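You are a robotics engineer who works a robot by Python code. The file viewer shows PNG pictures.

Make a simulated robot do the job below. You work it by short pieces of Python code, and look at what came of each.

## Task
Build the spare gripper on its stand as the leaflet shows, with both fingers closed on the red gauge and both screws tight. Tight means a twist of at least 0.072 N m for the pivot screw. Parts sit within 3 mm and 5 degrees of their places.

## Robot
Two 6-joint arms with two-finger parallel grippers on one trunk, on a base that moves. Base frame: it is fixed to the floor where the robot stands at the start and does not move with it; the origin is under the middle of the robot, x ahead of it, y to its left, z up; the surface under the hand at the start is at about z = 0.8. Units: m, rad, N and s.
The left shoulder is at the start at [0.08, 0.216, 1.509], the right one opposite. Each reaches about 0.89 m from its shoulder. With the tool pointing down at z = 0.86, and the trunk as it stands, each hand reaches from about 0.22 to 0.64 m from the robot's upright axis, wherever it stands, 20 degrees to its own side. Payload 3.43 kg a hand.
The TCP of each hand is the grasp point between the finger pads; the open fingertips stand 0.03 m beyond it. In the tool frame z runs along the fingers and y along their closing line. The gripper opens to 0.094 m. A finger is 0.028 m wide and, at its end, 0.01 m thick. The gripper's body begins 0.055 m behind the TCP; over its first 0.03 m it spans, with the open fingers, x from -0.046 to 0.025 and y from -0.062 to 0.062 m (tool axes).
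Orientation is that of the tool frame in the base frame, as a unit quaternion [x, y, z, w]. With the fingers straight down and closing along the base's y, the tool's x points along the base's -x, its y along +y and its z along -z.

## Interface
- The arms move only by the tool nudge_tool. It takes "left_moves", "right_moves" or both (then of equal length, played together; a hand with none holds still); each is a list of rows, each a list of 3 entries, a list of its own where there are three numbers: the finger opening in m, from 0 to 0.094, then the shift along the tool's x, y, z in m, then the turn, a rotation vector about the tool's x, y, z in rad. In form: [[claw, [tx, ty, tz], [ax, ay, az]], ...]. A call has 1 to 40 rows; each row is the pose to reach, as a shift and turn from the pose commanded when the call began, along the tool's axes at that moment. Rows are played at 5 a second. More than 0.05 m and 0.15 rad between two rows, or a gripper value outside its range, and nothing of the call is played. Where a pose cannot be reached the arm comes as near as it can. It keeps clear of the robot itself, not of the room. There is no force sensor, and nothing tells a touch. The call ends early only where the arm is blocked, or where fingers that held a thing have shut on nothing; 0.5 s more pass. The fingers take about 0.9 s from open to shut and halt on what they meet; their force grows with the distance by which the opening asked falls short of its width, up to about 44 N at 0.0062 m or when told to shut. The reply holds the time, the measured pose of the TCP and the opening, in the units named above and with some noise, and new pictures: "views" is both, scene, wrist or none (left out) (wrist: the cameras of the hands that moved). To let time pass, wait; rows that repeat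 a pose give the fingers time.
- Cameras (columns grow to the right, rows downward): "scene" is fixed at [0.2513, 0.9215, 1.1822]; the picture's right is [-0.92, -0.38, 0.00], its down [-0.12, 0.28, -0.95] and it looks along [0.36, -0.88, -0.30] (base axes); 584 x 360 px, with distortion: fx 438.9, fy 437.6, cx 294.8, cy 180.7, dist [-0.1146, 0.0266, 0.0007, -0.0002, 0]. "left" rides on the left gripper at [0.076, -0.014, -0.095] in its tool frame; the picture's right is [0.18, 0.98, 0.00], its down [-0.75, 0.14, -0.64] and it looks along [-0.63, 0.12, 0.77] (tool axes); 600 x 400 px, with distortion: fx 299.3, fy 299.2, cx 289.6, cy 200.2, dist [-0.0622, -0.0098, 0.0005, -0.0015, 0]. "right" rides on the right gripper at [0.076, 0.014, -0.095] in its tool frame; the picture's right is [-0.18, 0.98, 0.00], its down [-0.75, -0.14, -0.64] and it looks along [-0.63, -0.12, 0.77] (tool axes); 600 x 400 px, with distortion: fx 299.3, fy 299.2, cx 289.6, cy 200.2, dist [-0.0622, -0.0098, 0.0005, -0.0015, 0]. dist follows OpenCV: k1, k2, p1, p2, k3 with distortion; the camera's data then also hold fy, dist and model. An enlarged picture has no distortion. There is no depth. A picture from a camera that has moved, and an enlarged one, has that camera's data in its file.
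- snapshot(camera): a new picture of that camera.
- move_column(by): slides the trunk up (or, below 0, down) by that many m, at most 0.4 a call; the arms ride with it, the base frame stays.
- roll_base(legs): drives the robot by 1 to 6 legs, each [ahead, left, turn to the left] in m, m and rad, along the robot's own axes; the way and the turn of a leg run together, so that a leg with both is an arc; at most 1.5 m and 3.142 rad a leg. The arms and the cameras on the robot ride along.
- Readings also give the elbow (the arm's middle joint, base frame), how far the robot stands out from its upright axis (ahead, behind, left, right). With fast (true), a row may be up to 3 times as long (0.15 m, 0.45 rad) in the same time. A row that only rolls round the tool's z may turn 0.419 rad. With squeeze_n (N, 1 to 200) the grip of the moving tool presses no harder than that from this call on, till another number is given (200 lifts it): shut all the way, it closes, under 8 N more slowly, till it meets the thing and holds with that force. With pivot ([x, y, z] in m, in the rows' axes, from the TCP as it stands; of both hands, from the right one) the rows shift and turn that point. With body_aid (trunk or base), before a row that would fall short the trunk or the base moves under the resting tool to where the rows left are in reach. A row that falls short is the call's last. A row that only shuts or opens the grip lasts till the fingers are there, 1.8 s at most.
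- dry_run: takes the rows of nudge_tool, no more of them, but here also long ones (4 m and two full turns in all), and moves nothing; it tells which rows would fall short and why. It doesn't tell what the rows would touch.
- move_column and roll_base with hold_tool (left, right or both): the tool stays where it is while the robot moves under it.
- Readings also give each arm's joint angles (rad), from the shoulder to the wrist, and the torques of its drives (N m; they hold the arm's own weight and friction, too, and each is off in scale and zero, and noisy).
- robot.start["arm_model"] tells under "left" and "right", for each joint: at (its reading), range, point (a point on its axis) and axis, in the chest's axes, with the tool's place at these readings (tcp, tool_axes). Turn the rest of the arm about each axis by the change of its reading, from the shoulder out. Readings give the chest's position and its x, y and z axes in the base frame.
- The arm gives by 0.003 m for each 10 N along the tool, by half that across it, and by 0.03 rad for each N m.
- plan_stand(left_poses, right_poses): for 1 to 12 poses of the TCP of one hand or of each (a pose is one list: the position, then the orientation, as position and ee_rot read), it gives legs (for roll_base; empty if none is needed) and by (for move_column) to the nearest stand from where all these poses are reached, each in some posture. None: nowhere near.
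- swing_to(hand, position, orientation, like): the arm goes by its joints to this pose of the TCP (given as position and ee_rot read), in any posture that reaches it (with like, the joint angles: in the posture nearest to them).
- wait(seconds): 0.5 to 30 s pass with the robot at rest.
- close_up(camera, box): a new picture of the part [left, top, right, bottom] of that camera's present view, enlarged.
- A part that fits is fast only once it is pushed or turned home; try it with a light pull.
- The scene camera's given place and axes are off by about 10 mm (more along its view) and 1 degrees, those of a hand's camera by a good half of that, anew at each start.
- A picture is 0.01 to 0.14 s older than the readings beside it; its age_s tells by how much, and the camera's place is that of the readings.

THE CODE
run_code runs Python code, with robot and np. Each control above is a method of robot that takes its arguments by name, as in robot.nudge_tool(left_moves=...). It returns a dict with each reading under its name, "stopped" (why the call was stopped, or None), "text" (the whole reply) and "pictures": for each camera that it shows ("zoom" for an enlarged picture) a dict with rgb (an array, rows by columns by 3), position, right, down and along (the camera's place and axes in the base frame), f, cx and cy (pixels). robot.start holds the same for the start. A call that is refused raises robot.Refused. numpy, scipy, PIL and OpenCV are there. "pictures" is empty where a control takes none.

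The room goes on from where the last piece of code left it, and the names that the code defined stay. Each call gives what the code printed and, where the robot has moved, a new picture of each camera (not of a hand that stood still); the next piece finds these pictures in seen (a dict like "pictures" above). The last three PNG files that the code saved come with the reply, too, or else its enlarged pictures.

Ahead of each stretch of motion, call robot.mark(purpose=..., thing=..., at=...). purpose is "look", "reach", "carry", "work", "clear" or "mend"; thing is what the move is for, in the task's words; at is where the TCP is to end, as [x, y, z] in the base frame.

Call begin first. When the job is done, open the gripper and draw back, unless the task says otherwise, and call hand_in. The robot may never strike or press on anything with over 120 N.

Request:
begin()

```text
The code runs in /workdir/runs/start0.
time: 0.0
left_position: [0.4881, 0.0181, 1.0714]
left_ee_rot: [0.0, 1.0, 0.0, 0.0]
left_opening: 0.0939
left_joint angles: [-0.45, 0.321, 0.0, 1.682, 0.0, -2.004, 0.45]
left_joint torques: [1.45, 15.04, 0.68, 6.66, 0.0, 0.07, -0.12]
left_elbow: [0.2145, 0.1482, 1.1747]
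right_position: [0.4737, -0.4294, 1.0252]
right_ee_rot: [0.0, 1.0, 0.0, 0.0]
right_opening: 0.0943
right_joint angles: [0.496, 0.276, 0.0, 1.602, 0.0, -1.88, -0.496]
right_joint torques: [0.07, 13.82, -0.4, 6.1, -0.13, -0.02, -0.13]
right_elbow: [0.1966, -0.2792, 1.1711]
trunk travel left (down, up): [-0.84, 0.0]
robot x, y, heading: [0.0034, 0.0004, 0.001]
stands out: [0.541, 0.332, 0.309, 0.491]
chest position: [0.0003, -0.0001, 1.5081]
chest axes: [[1.0, 0.0, -0.0002], [0.0, 1.0, 0.0001], [0.0002, -0.0001, 1.0]]
at 0 s; pictures: scene, right, left
```

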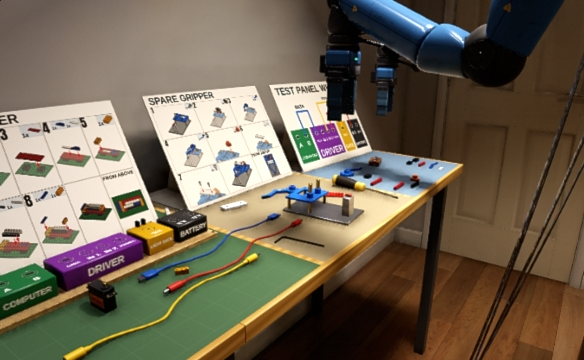

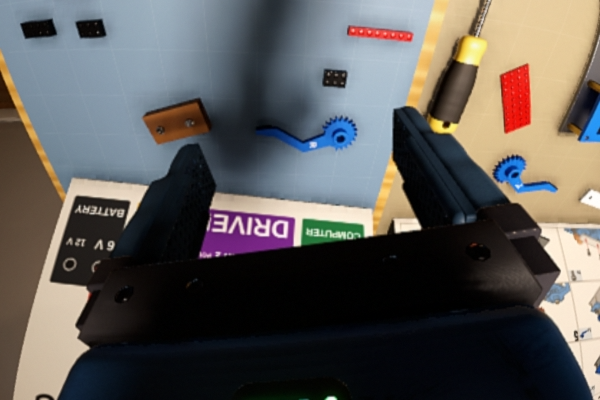

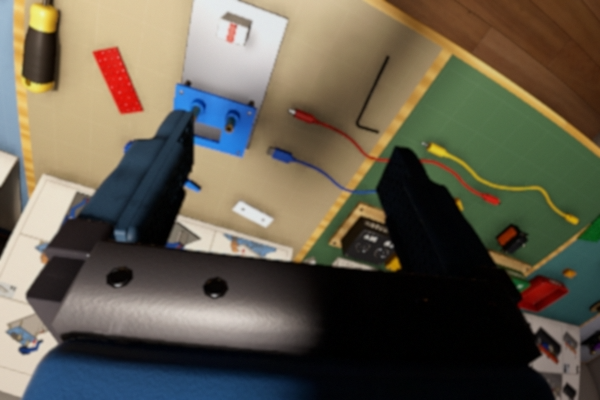

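```python
from PIL import Image
import cv2, json
def save(p,name):
    Image.fromarray(np.asarray(p['rgb']).astype(np.uint8)).save(name)
print(robot.start.keys())
print(robot.start['arm_model'])
r=robot.close_up(camera='scene', box=[135,80,295,215])
z=r['pictures']['zoom']; print({k:v for k,v in z.items() if k!='rgb'}, z['rgb'].shape)
save(z,'a.png')
r=robot.close_up(camera='scene', box=[255,150,435,260])
save(r['pictures']['zoom'],'b.png')
```

```text
dict_keys(['stopped', 'text', 'time', 'left_position', 'left_ee_rot', 'left_opening', 'left_joint angles', 'left_joint torques', 'left_elbow', 'right_position', 'right_ee_rot', 'right_opening', 'right_joint angles', 'right_joint torques', 'right_elbow', 'trunk travel left (down, up)', 'robot x, y, heading', 'stands out', 'chest position', 'chest axes', 'pictures', 'arm_model'])
{'left': {'at': [-0.45047, 0.32149, 0.0, 1.68285, 0.0, -2.00434, 0.45047], 'range': [[-1.8675, 1.8675], [-1.15192, 2.16421], [0.0, 0.0], [0.03491, 2.56563], [-2.86234, 2.86234], [-2.00713, 2.00713], [-3.00197, 3.00197]], 'point': [[0.0796, 0.2158, 0.1021], [0.0797, 0.2158, 0.0002], [0.1106, 0.2008, -0.1029], [0.2145, 0.1506, -0.3319], [0.3115, 0.1036, -0.3228], [0.4879, 0.0183, -0.232], [0.4879, 0.0183, -0.302]], 'axis': [[-0.0002, 0.0001, 1.0], [-0.4354, -0.9002, 0.0], [0.0, 0.0, 0.0], [-0.4354, -0.9002, 0.0], [-0.8169, 0.3951, -0.4203], [-0.4354, -0.9002, 0.0], [-0.0003, 0.0001, 1.0]], 'slides': [False, False, False, False, False, False, False], 'tcp': [0.4879, 0.0183, -0.437], 'tool_axes': [[-1.0, 0.0, -0.0003], [0.0, 1.0, -0.0001], [0.0003, -0.0001, -1.0]]}, 'right': {'at': [0.49637, 0.27646, 0.0, 1.60291, -0.00017, -1.87937, -0.49637], 'range': [[-1.8675, 1.8675], [-1.15192, 2.16421], [0.0, 0.0], [0.03491, 2.56563], [-2.86234, 2.86234], [-2.00713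, 2.00713], [-3.00197, 3.00197]], 'point': [[0.0796, -0.2155, 0.1021], [0.0797, -0.2155, 0.0002], [0.1058, -0.2296, -0.1043], [0.198, -0.2796, -0.3383], [0.2931, -0.3311, -0.3427], [0.4739, -0.4291, -0.277], [0.474, -0.4291, -0.347]], 'axis': [[0.0002, -0.0001, -1.0], [-0.4763, -0.8793, 0.0], [0.0, 0.0, 0.0], [-0.4763, -0.8793, 0.0], [0.8377, -0.4538, 0.3039], [-0.4763, -0.8793, 0.0001], [0.0002, -0.0002, -1.0]], 'slides': [False, False, False, False, False, False, False], 'tcp': [0.474, -0.4291, -0.482], 'tool_axes': [[-1.0, 0.0001, -0.0002], [0.0001, 1.0, -0.0002], [0.0002, -0.0002, -1.0]]}}
{'position': array([0.2513, 0.9215, 1.1822]), 'right': array([-0.9241, -0.3822,  0.    ]), 'down': array([-0.1161,  0.2808, -0.9527]), 'along': array([ 0.3641, -0.8804, -0.3039]), 'f': 1141.6, 'cx': 504.1, 'cy': 268.6, 'age_s': 0.088} (359, 584, 3)
at 0 s; pictures: a.png, b.png
```

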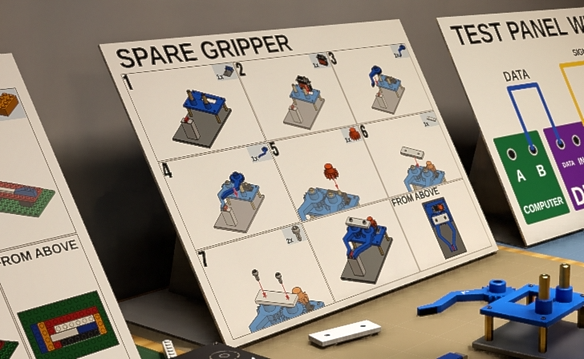

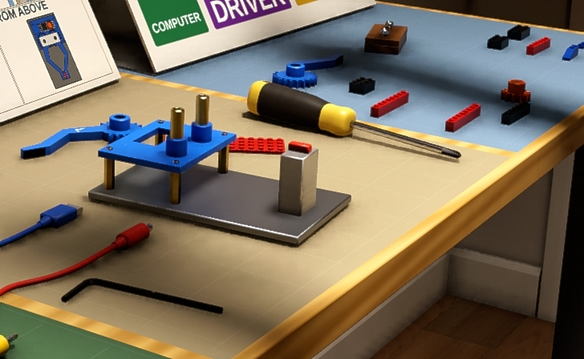

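```python
def zoom(cam,box,name=None,up=1):
    r=robot.close_up(camera=cam, box=[int(round(b)) for b in box])
    z=r['pictures']['zoom']
    if name:
        im=Image.fromarray(np.asarray(z['rgb']).astype(np.uint8))
        if up!=1: im=im.resize((int(im.width*up),int(im.height*up)),Image.BICUBIC)
        im.save(name)
    return z
def mosaic(zs,cols,name):
    ims=[np.asarray(z['rgb'] if isinstance(z,dict) else z).astype(np.uint8) for z in zs]
    h=max(i.shape[0] for i in ims); w=max(i.shape[1] for i in ims)
    rows=(len(ims)+cols-1)//cols
    M=np.zeros((rows*h,cols*w,3),np.uint8)
    for k,i in enumerate(ims):
        M[(k//cols)*h:(k//cols)*h+i.shape[0],(k%cols)*w:(k%cols)*w+i.shape[1]]=i
    Image.fromarray(M).save(name)
cs=[(172,118),(210,112),(246,106),(188,153),(224,146),(258,139),(202,189),(240,174),(271,165)]
zs=[zoom('scene',[x-29,y-19,x+29,y+19]) for x,y in cs]
mosaic(zs[:4],2,'a.png'); mosaic(zs[4:8],2,'b.png'); mosaic(zs[8:],2,'c.png')
```

```text
at 0 s; pictures: a.png, b.png, c.png
```

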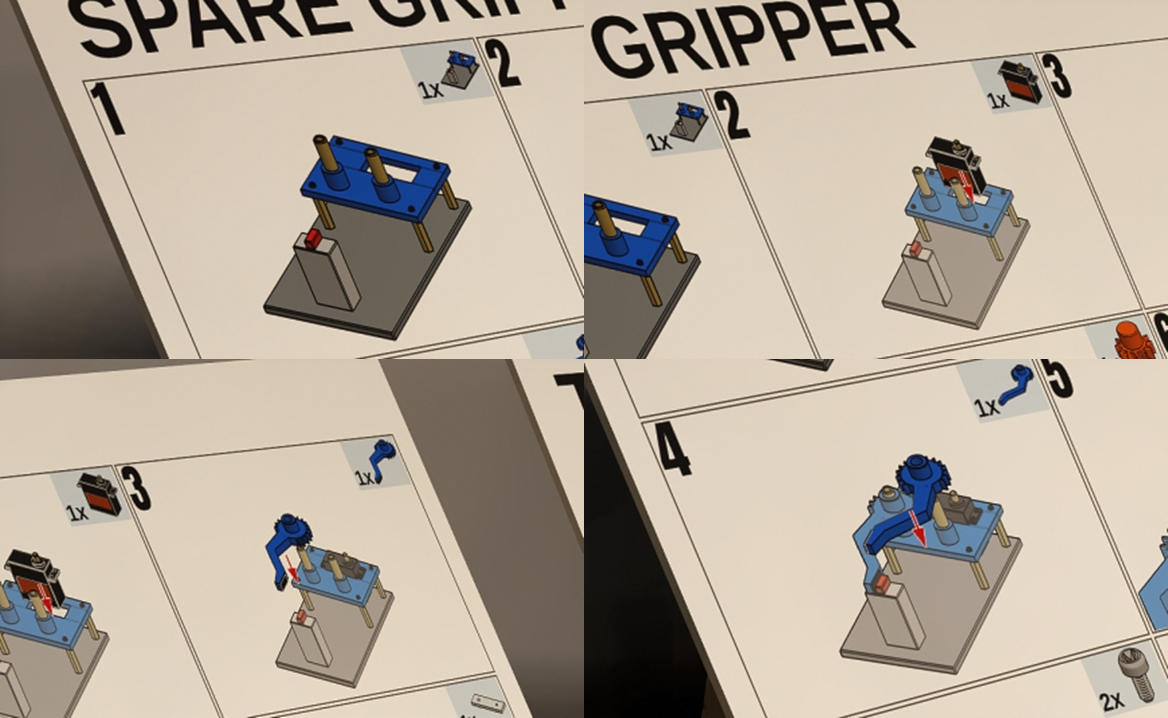

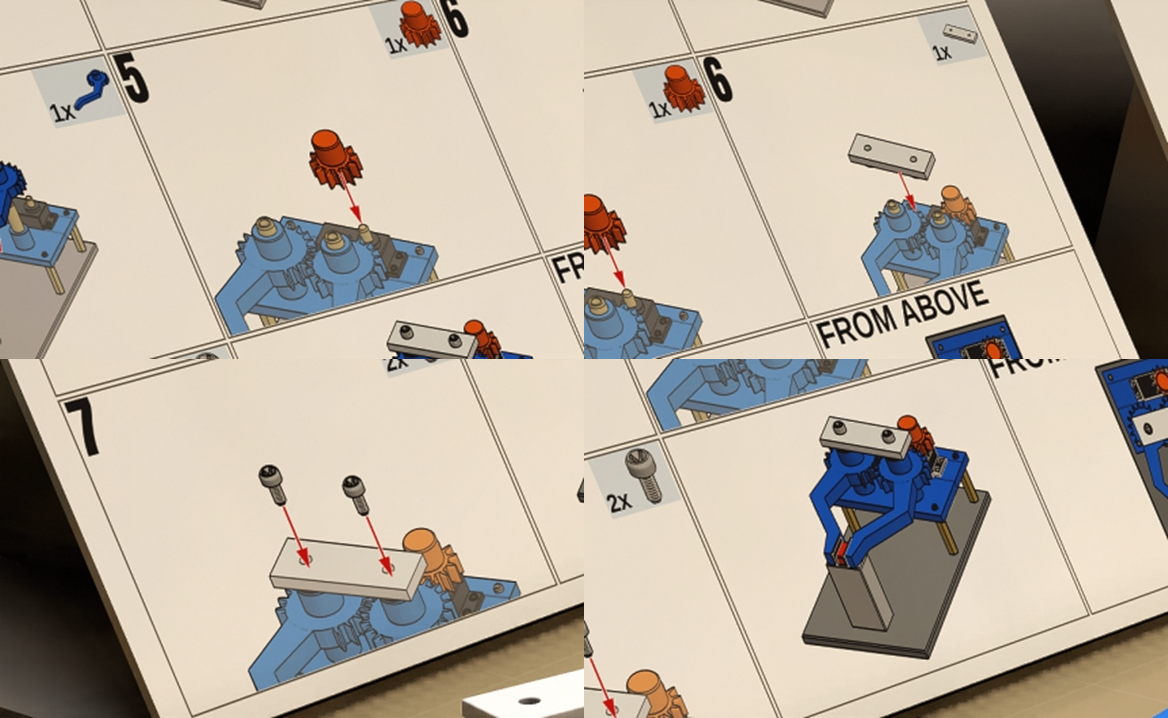

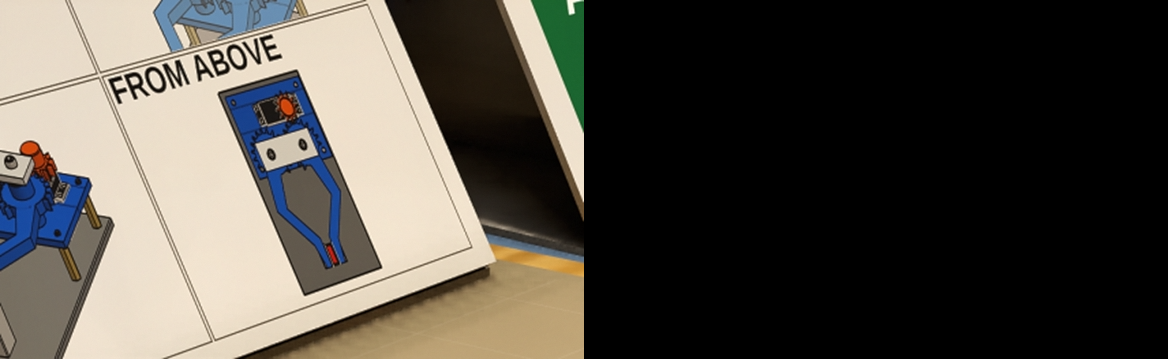

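```python
zs=[zoom('scene',[x-49,y-30,x+49,y+30]) for x,y in [(100,295),(322,200),(375,170),(420,170),(240,205),(300,240)]]
mosaic(zs,2,'a.png')
zs=[zoom('left',[x-60,y-40,x+60,y+40]) for x,y in [(220,115),(235,35),(255,210),(510,240),(375,95),(560,320)]]
mosaic(zs,2,'b.png')
zs=[zoom('right',[x-60,y-40,x+60,y+40]) for x,y in [(178,120),(308,135),(530,175),(465,60),(540,100),(70,40)]]
mosaic(zs,2,'c.png')
```

```text
Traceback (most recent call last):
  File "code3", line 4, in <module>
    zs=[zoom('left',[x-60,y-40,x+60,y+40]) for x,y in [(220,115),(235,35),(255,210),(510,240),(375,95),(560,320)]]
        ~~~~^^^^^^^^^^^^^^^^^^^^^^^^^^^^^^
  File "code2", line 3, in zoom
    r=robot.close_up(camera=cam, box=[int(round(b)) for b in box])
Refused: -5 is not a number from 0 to 400
at 0 s; pictures: a.png
```

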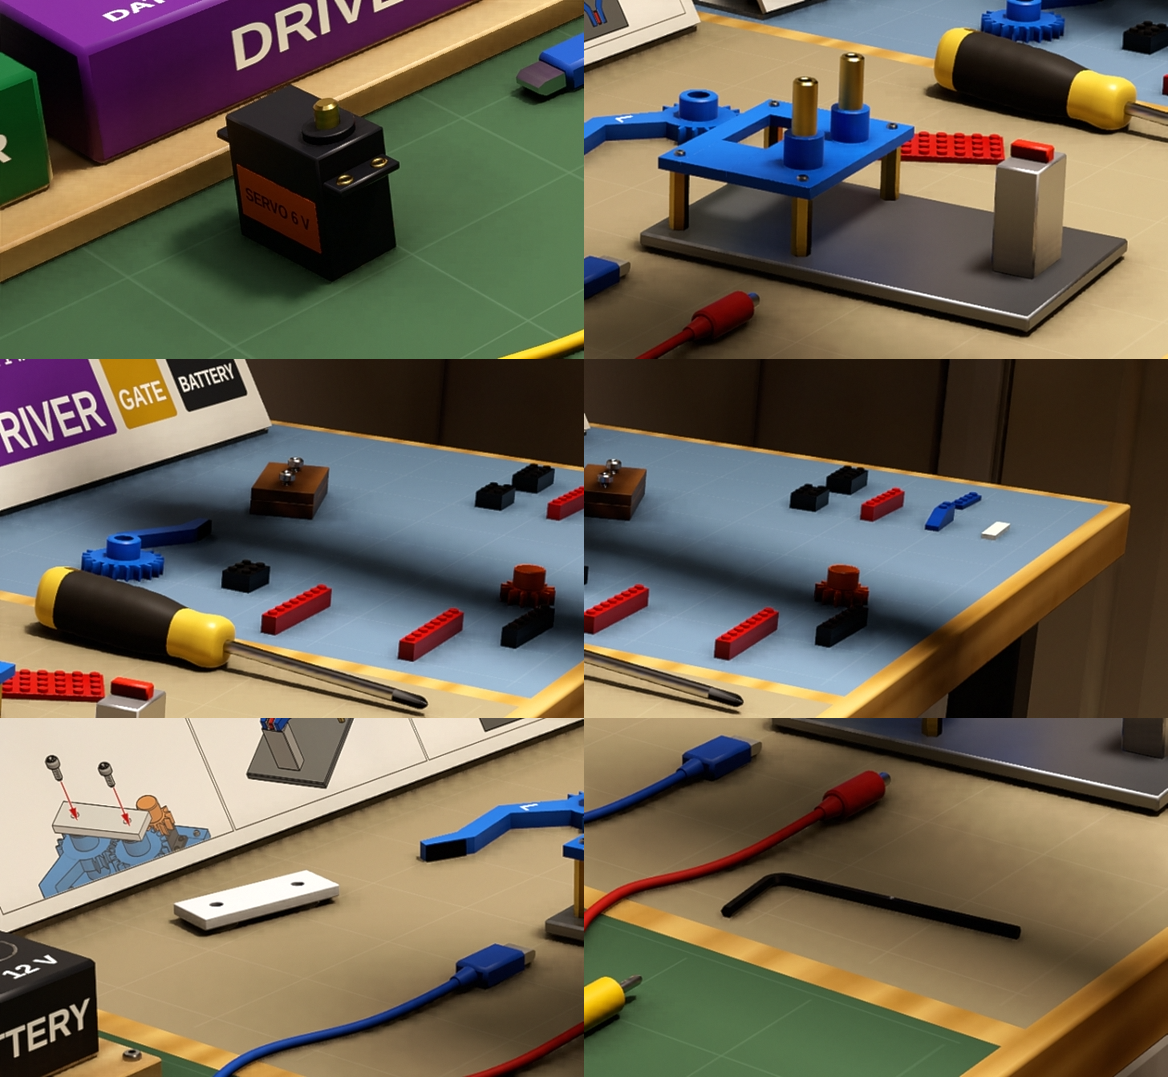

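```python
def zc(cam,x,y,w=100,name=None):
    W,H=(584,360) if cam=='scene' else (600,400)
    h=w*H/W
    l=min(max(x-w/2,0),W-w); t=min(max(y-h/2,0),H-h)
    return zoom(cam,[l,t,l+w,t+h],name)
zs=[zc('left',x,y,120) for x,y in [(220,115),(235,35),(255,210),(510,240),(375,95),(560,320)]]
mosaic(zs,2,'b.png')
zs=[zc('right',x,y,120) for x,y in [(178,120),(308,135),(530,175),(465,60),(540,100),(70,40)]]
mosaic(zs,2,'c.png')
```

```text
at 0 s; pictures: b.png, c.png
```

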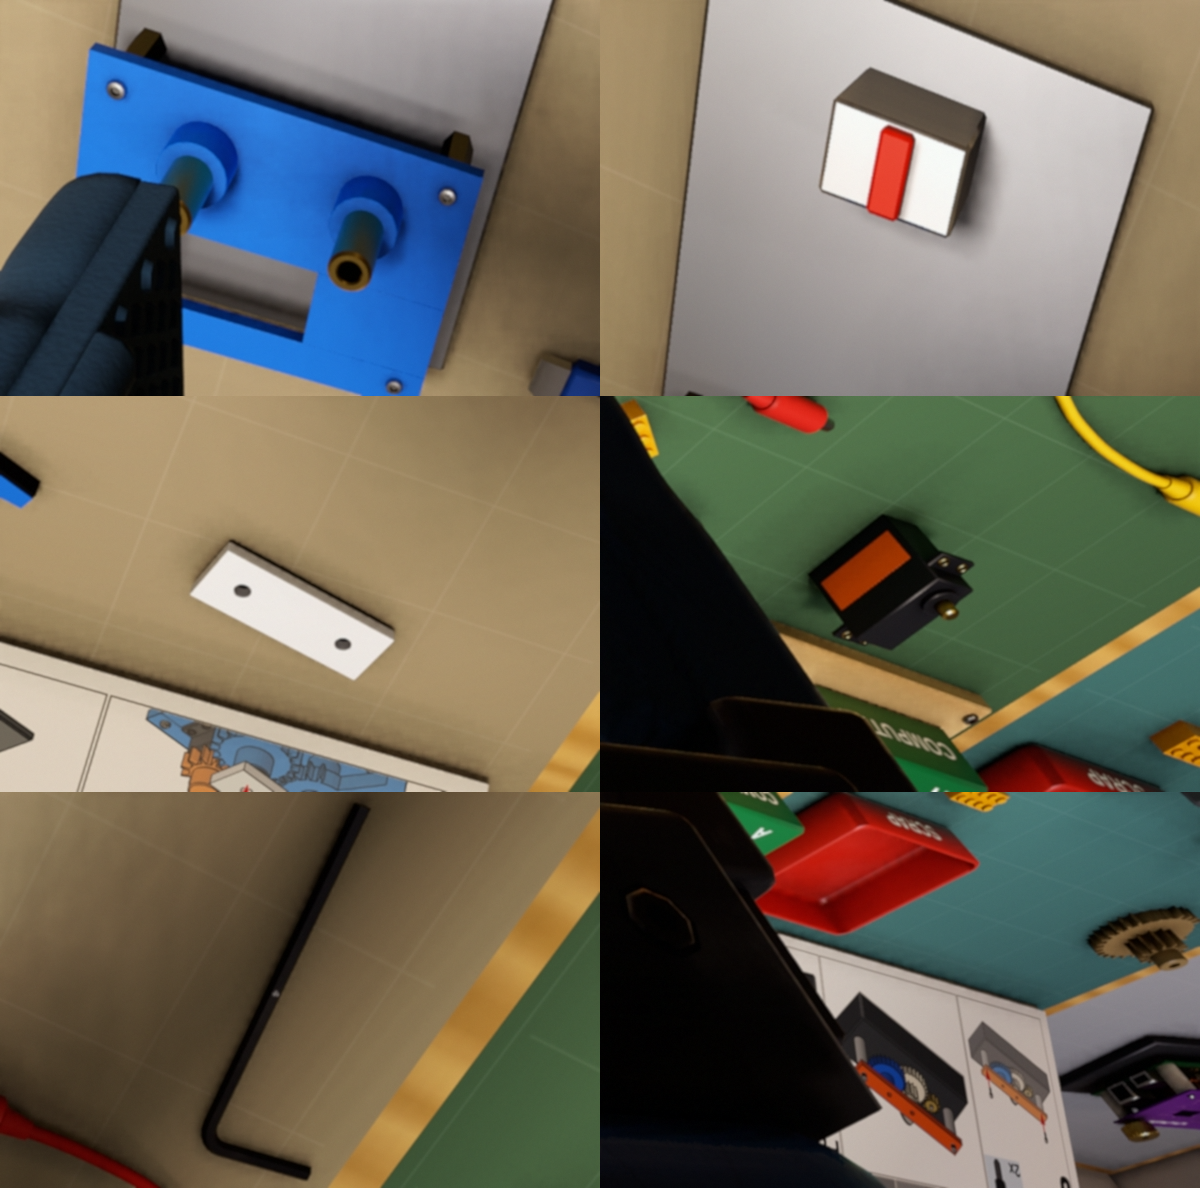

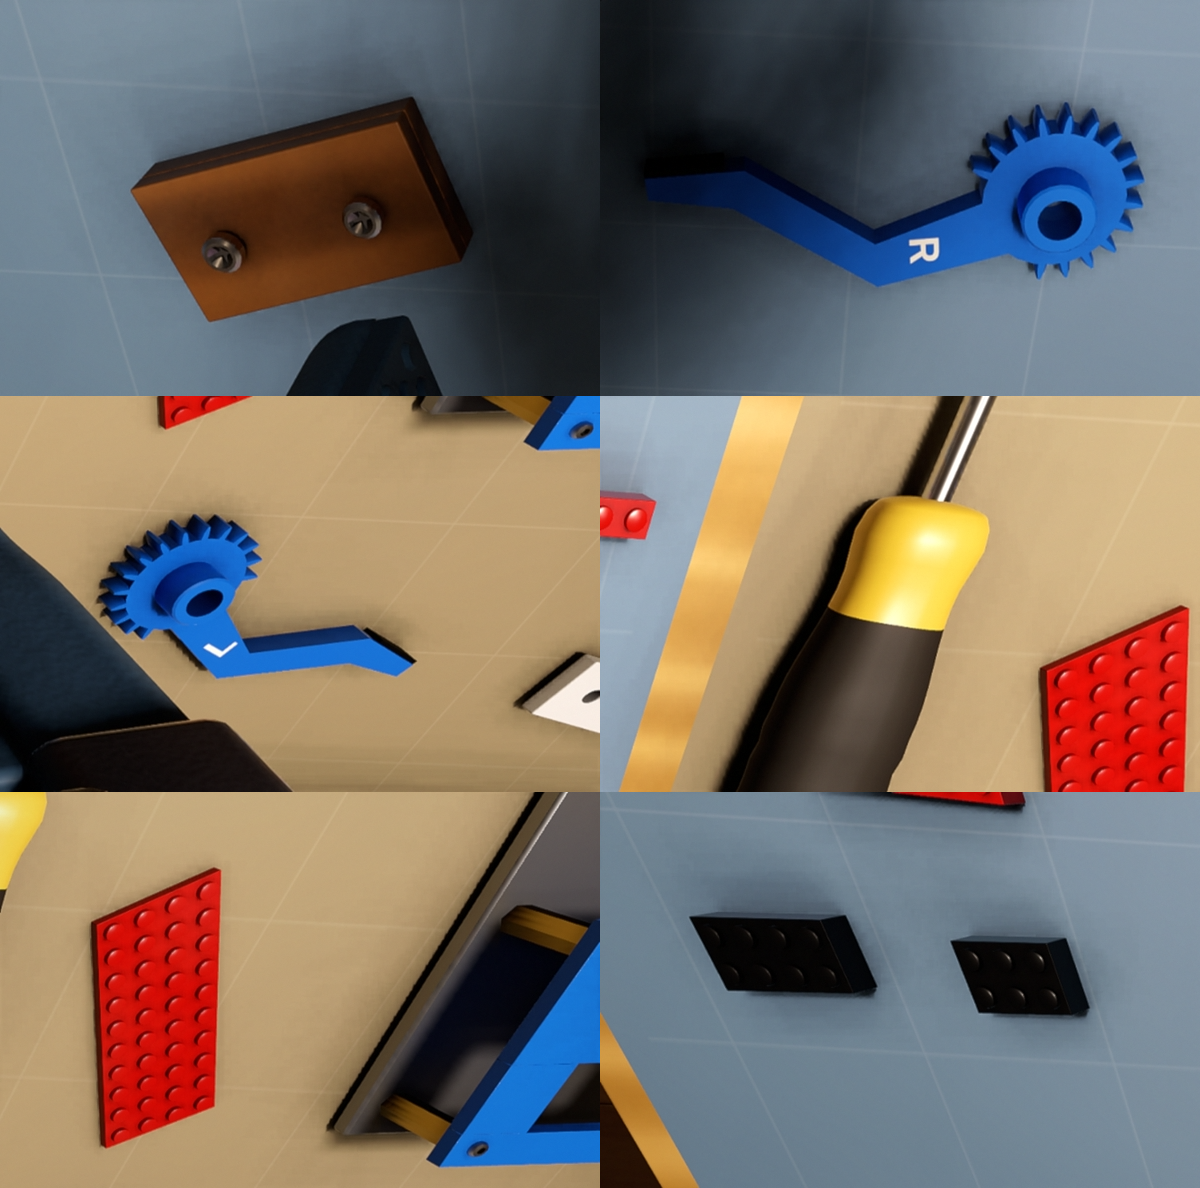

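```python
from scipy.spatial.transform import Rotation as Rot
from scipy.optimize import least_squares
np.set_printoptions(precision=4,suppress=True,linewidth=150)
for i in range(4):
    r=robot.snapshot(camera='left')
    if i==0: print(r.keys()); print(r['text'])
    p=r['pictures']['left']; print({k:v for k,v in p.items() if k!='rgb'})
for i in range(3):
    r=robot.close_up(camera='right',box=[100,100,200,167])
    if i==0: print(r.keys()); print(r['text'])
    p=r['pictures']['zoom']; print({k:v for k,v in p.items() if k!='rgb'})
for c in ['scene','left','right']:
    print(c,{k:v for k,v in robot.start['pictures'][c].items() if k!='rgb'})
import time
```

```text
dict_keys(['stopped', 'text', 'taken', 'pictures'])
taken
{'position': array([0.413 , 0.0046, 1.1648]), 'right': array([-0.1842,  0.9829,  0.0003]), 'down': array([0.7544, 0.1412, 0.6411]), 'along': array([ 0.6301,  0.1184, -0.7675]), 'f': 299.3, 'cx': 289.6, 'cy': 200.2, 'fy': 299.2, 'dist': array([-0.0622, -0.0098,  0.0005, -0.0015,  0.    ]), 'model': 'radial', 'age_s': 0.088}
{'position': array([0.413 , 0.0046, 1.1648]), 'right': array([-0.1842,  0.9829,  0.0003]), 'down': array([0.7544, 0.1412, 0.6411]), 'along': array([ 0.6301,  0.1184, -0.7675]), 'f': 299.3, 'cx': 289.6, 'cy': 200.2, 'fy': 299.2, 'dist': array([-0.0622, -0.0098,  0.0005, -0.0015,  0.    ]), 'model': 'radial', 'age_s': 0.088}
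{'position': array([0.413 , 0.0046, 1.1648]), 'right': array([-0.1842,  0.9829,  0.0003]), 'down': array([0.7544, 0.1412, 0.6411]), 'along': array([ 0.6301,  0.1184, -0.7675]), 'f': 299.3, 'cx': 289.6, 'cy': 200.2, 'fy': 299.2, 'dist': array([-0.0622, -0.0098,  0.0005, -0.0015,  0.    ]), 'model': 'radial', 'age_s': 0.088}
{'position': array([0.413 , 0.0046, 1.1648]), 'right': array([-0.1842,  0.9829,  0.0003]), 'down': array([0.7544, 0.1412, 0.6411]), 'along': array([ 0.6301,  0.1184, -0.7675]), 'f': 299.3, 'cx': 289.6, 'cy': 200.2, 'fy': 299.2, 'dist': array([-0.0622, -0.0098,  0.0005, -0.0015,  0.    ]), 'model': 'radial', 'age_s': 0.088}
dict_keys(['stopped', 'text', '5.60 times; it has an f, cx and cy of its own', 'pictures'])
5.60 times; it has an f, cx and cy of its own
{'position': array([ 0.3982, -0.4147,  1.1197]), 'right': array([ 0.1833,  0.9831, -0.0006]), 'down': array([ 0.7529, -0.14  ,  0.643 ]), 'along': array([ 0.632 , -0.1183, -0.7659]), 'f': 1675.5, 'cx': 1101.9, 'cy': 582.6, 'age_s': 0.084}
{'position': array([ 0.3982, -0.4147,  1.1197]), 'right': array([ 0.1833,  0.9831, -0.0006]), 'down': array([ 0.7529, -0.14  ,  0.643 ]), 'along': array([ 0.632 , -0.1183, -0.7659]), 'f': 1675.5, 'cx': 1101.9, 'cy': 582.6, 'age_s': 0.084}
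{'position': array([ 0.3982, -0.4147,  1.1197]), 'right': array([ 0.1833,  0.9831, -0.0006]), 'down': array([ 0.7529, -0.14  ,  0.643 ]), 'along': array([ 0.632 , -0.1183, -0.7659]), 'f': 1675.5, 'cx': 1101.9, 'cy': 582.6, 'age_s': 0.084}
scene {'position': array([0.2513, 0.9215, 1.1822]), 'right': array([-0.9241, -0.3822,  0.    ]), 'down': array([-0.1161,  0.2808, -0.9527]), 'along': array([ 0.3641, -0.8804, -0.3039]), 'f': 438.9, 'cx': 294.8, 'cy': 180.7, 'fy': 437.6, 'dist': array([-0.1146,  0.0266,  0.0007, -0.0002,  0.    ]), 'model': 'radial', 'age_s': 0.088}
left {'position': array([0.413 , 0.0046, 1.1648]), 'right': array([-0.1842,  0.9829,  0.0003]), 'down': array([0.7544, 0.1412, 0.6411]), 'along': array([ 0.6301,  0.1184, -0.7675]), 'f': 299.3, 'cx': 289.6, 'cy': 200.2, 'fy': 299.2, 'dist': array([-0.0622, -0.0098,  0.0005, -0.0015,  0.    ]), 'model': 'radial', 'age_s': 0.088}
right {'position': array([ 0.3982, -0.4147,  1.1197]), 'right': array([ 0.1833,  0.9831, -0.0006]), 'down': array([ 0.7529, -0.14  ,  0.643 ]), 'along': array([ 0.632 , -0.1183, -0.7659]), 'f': 299.3, 'cx': 289.6, 'cy': 200.2, 'fy': 299.2, 'dist': array([-0.0622, -0.0098,  0.0005, -0.0015,  0.    ]), 'model': 'radial', 'age_s': 0.084}
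at 0 s; pictures: 036_zoom.png, 037_zoom.png, 038_zoom.png
```

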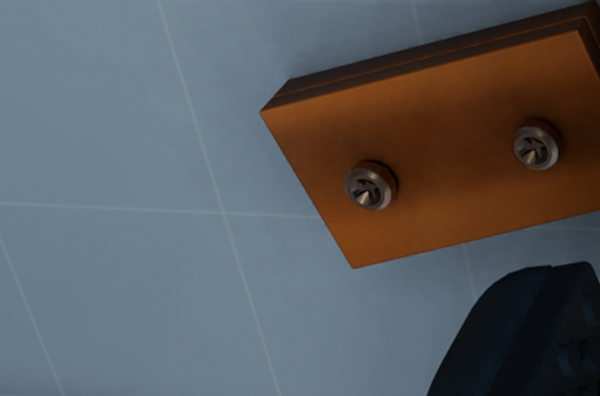

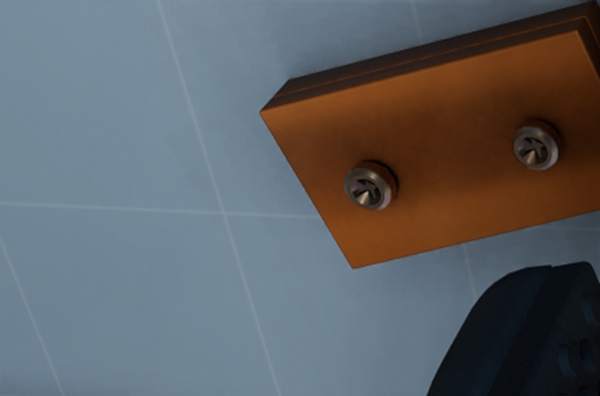

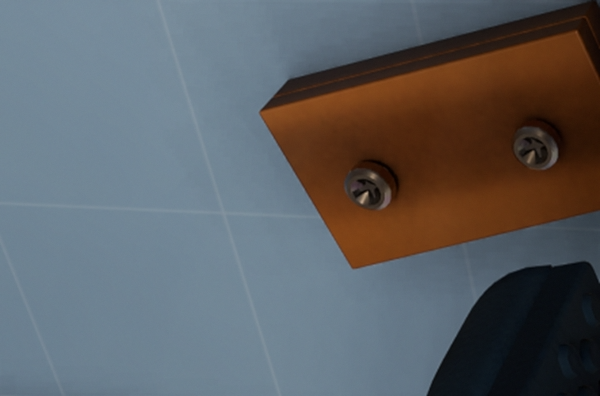

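```python
import os,pickle
DIM={'scene':(584,360),'left':(600,400),'right':(600,400)}
def camR(p): 
    R=np.array([p['right'],p['down'],p['along']],float).T
    U,_,V=np.linalg.svd(R); return U@V
class View:
    """undistorted high-res mosaic of one camera at one pose"""
    def __init__(s,cam,name):
        s.cam=cam; s.name=name; s.tiles=[]
        p=robot.snapshot(camera=cam)['pictures'][cam]
        s.raw=p; s.C=np.array(p['position'],float); s.R=camR(p)
        s.f=p['f']*6; W,H=DIM[cam]; s.W=int(W*6*1.16); s.H=int(H*6*1.16); s.cx=s.W/2; s.cy=s.H/2
        K=np.array([[p['f'],0,p['cx']],[0,p['fy'],p['cy']],[0,0,1]]); s.K=K; s.dist=np.array(p['dist'],float)
        Kn=np.array([[s.f,0,s.cx],[0,s.f,s.cy],[0,0,1]])
        m1,m2=cv2.initUndistortRectifyMap(K,s.dist,None,Kn,(s.W,s.H),cv2.CV_32FC1)
        s.img=cv2.remap(np.asarray(p['rgb']).astype(np.uint8),m1,m2,cv2.INTER_LINEAR)
    def tile(s,x,y,w=None):
        w=w or (96 if s.cam!='scene' else 92)
        z=zc(s.cam,x,y,w); im=np.asarray(z['rgb']).astype(np.uint8)
        k=s.f/z['f']; M=np.array([[k,0,s.cx-k*z['cx']],[0,k,s.cy-k*z['cy']]])
        x0=int(np.ceil(M[0,2]+2*k)); y0=int(np.ceil(M[1,2]+2*k)); x1=int(M[0,2]+k*(im.shape[1]-3)); y1=int(M[1,2]+k*(im.shape[0]-3))
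        x0=max(x0,0);y0=max(y0,0);x1=min(x1,s.W);y1=min(y1,s.H)
        M[0,2]-=x0; M[1,2]-=y0
        s.img[y0:y1,x0:x1]=cv2.warpAffine(im,M,(x1-x0,y1-y0),flags=cv2.INTER_CUBIC)
        s.tiles.append((x0,y0,x1,y1))
    def fill(s,box=None):
        W,H=DIM[s.cam]; l,t,r,b=box if box is not None else (0,0,W,H)
        l=max(l,0);t=max(t,0);r=min(r,W);b=min(b,H)
        w=96 if s.cam!='scene' else 92; h=w*H/W
        nx=max(1,int(np.ceil((r-l-w)/(w-5)))+1); ny=max(1,int(np.ceil((b-t-h)/(h-5)))+1)
        for y in (np.linspace(t+h/2,b-h/2,ny) if ny>1 else [(t+b)/2]):
            for x in (np.linspace(l+w/2,r-w/2,nx) if nx>1 else [(l+r)/2]):
                s.tile(x,y)
        return s
V={}
t0=time.time()
V['L0']=View('left','L0').fill((0,0,600,290)); print(time.time()-t0)
V['R0']=View('right','R0').fill((0,0,600,230)); print(time.time()-t0)
V['S0']=View('scene','S0').fill((60,80,470,330)); print(time.time()-t0)
for n,k in zip('abc',['L0','R0','S0']):
    Image.fromarray(V[k].img).resize((V[k].W//3,V[k].H//3),Image.LANCZOS).save(n+'.png')
```

```text
27.684088468551636
50.23675799369812
73.82508826255798
at 0 s; pictures: a.png, b.png, c.png
```

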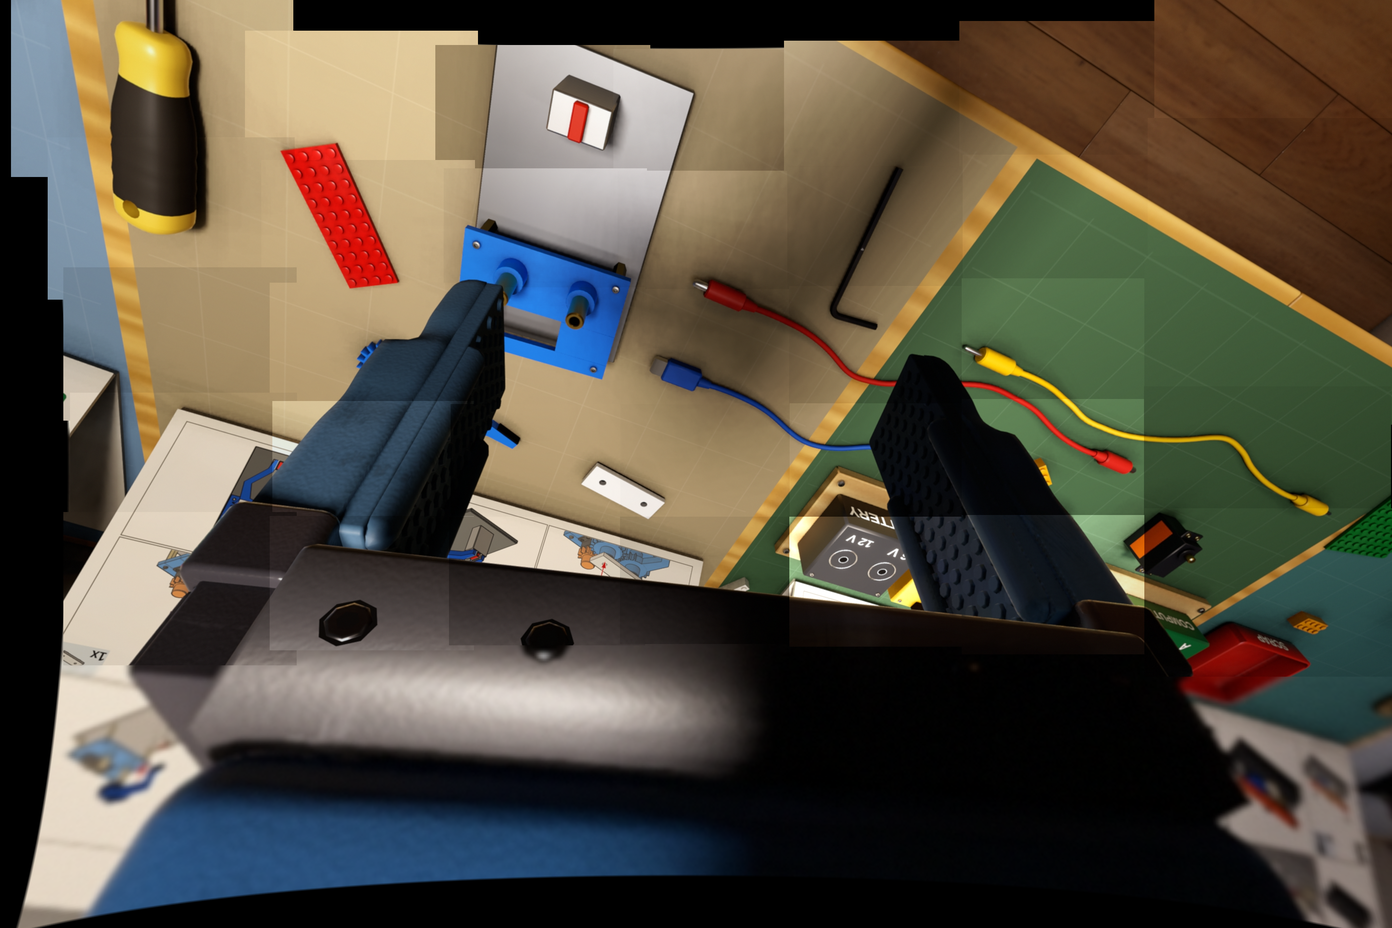

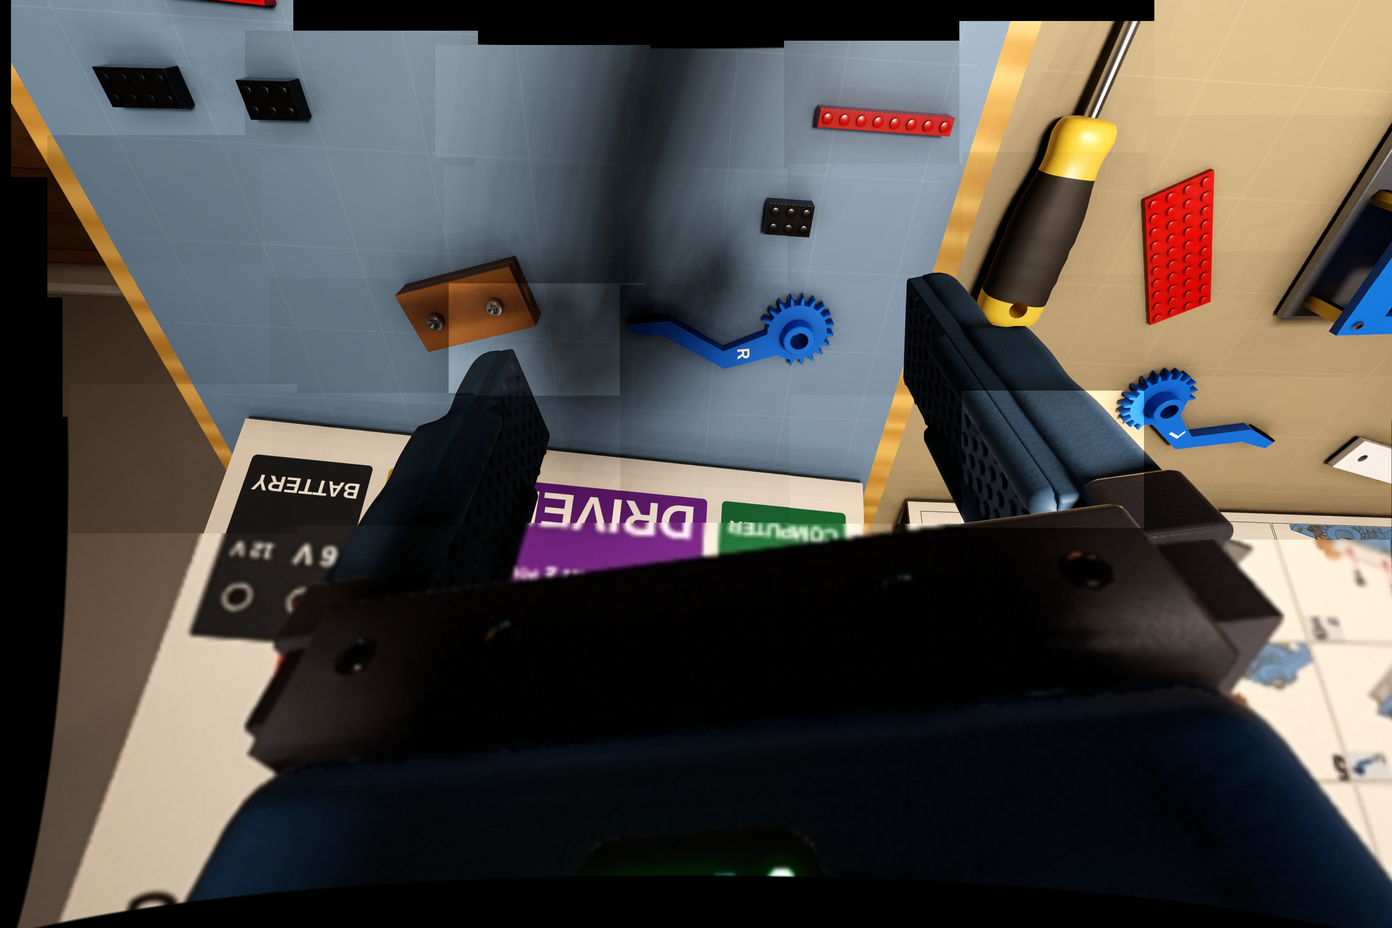

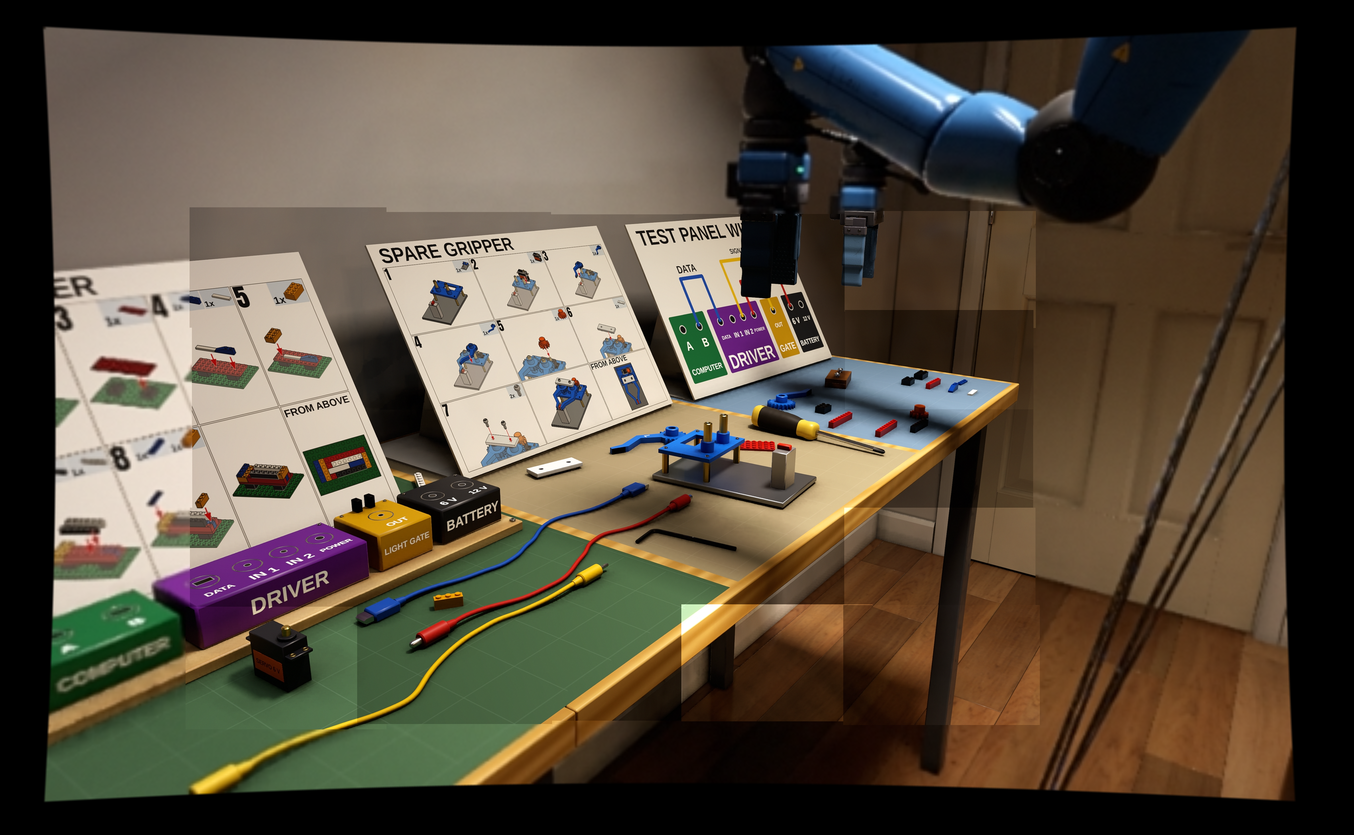

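```python
def crop(v,x,y,w=600,h=400,k=1.0,gam=1.0,marks=None,lines=None,step=None):
    v=V[v] if isinstance(v,str) else v
    x0=x-w/2/k; y0=y-h/2/k
    M=np.array([[k,0,-k*x0],[0,k,-k*y0]])
    src=v.img
    if k<0.8: 
        src=cv2.GaussianBlur(v.img,(0,0),0.4/k)
    im=cv2.warpAffine(src,M,(w,h),flags=cv2.INTER_CUBIC)
    if gam!=1: im=(255*(im/255.)**gam).astype(np.uint8)
    im=np.ascontiguousarray(im)
    step=step or (20 if k>=2.5 else 50 if k>=1 else 100 if k>=.45 else 200)
    for X in range(int(np.ceil(x0/step))*step,int(x0+w/k),step):
        u=int(round((X-x0)*k)); cv2.line(im,(u,0),(u,7),(255,255,0),1); cv2.putText(im,str(X),(u-15,18),0,0.35,(255,255,0),1)
    for Y in range(int(np.ceil(y0/step))*step,int(y0+h/k),step):
        u=int(round((Y-y0)*k)); cv2.line(im,(0,u),(7,u),(255,255,0),1); cv2.putText(im,str(Y),(9,u+4),0,0.35,(255,255,0),1)
    cv2.putText(im,f'{v.name} o=({x0:.0f},{y0:.0f}) k={k}',(w-220,h-6),0,0.4,(0,255,0),1)
    T=lambda q:(int(round(np.clip((q[0]-x0)*k,-1e4,1e4)*16)),int(round(np.clip((q[1]-y0)*k,-1e4,1e4)*16)))
    for q in (marks if marks is not None else []):
        cv2.circle(im,T(q),24,(0,255,0),-1,cv2.LINE_AA,4)
    for L in (lines or []):
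        col=(0,255,0)
        if isinstance(L,tuple): L,col=L
        for a,b in zip(L[:-1],L[1:]): cv2.line(im,T(a),T(b),col,1,cv2.LINE_AA,4)
    return im
mosaic([crop('L0',1650,900,1200,1000,2)],1,'a.png')
mosaic([crop('S0',2200,1380,1500,1000,3)],1,'b.png')
mosaic([crop('L0',1870,1470,600,400,2),crop('S0',1660,1400,600,400,2),crop('R0',4050,1380,600,400,2),crop('R0',4000,930,600,400,2),crop('L0',1750,340,600,400,1.5),crop('L0',2000,280,600,400,2)],2,'c.png')
```

```text
at 0 s; pictures: a.png, b.png, c.png
```

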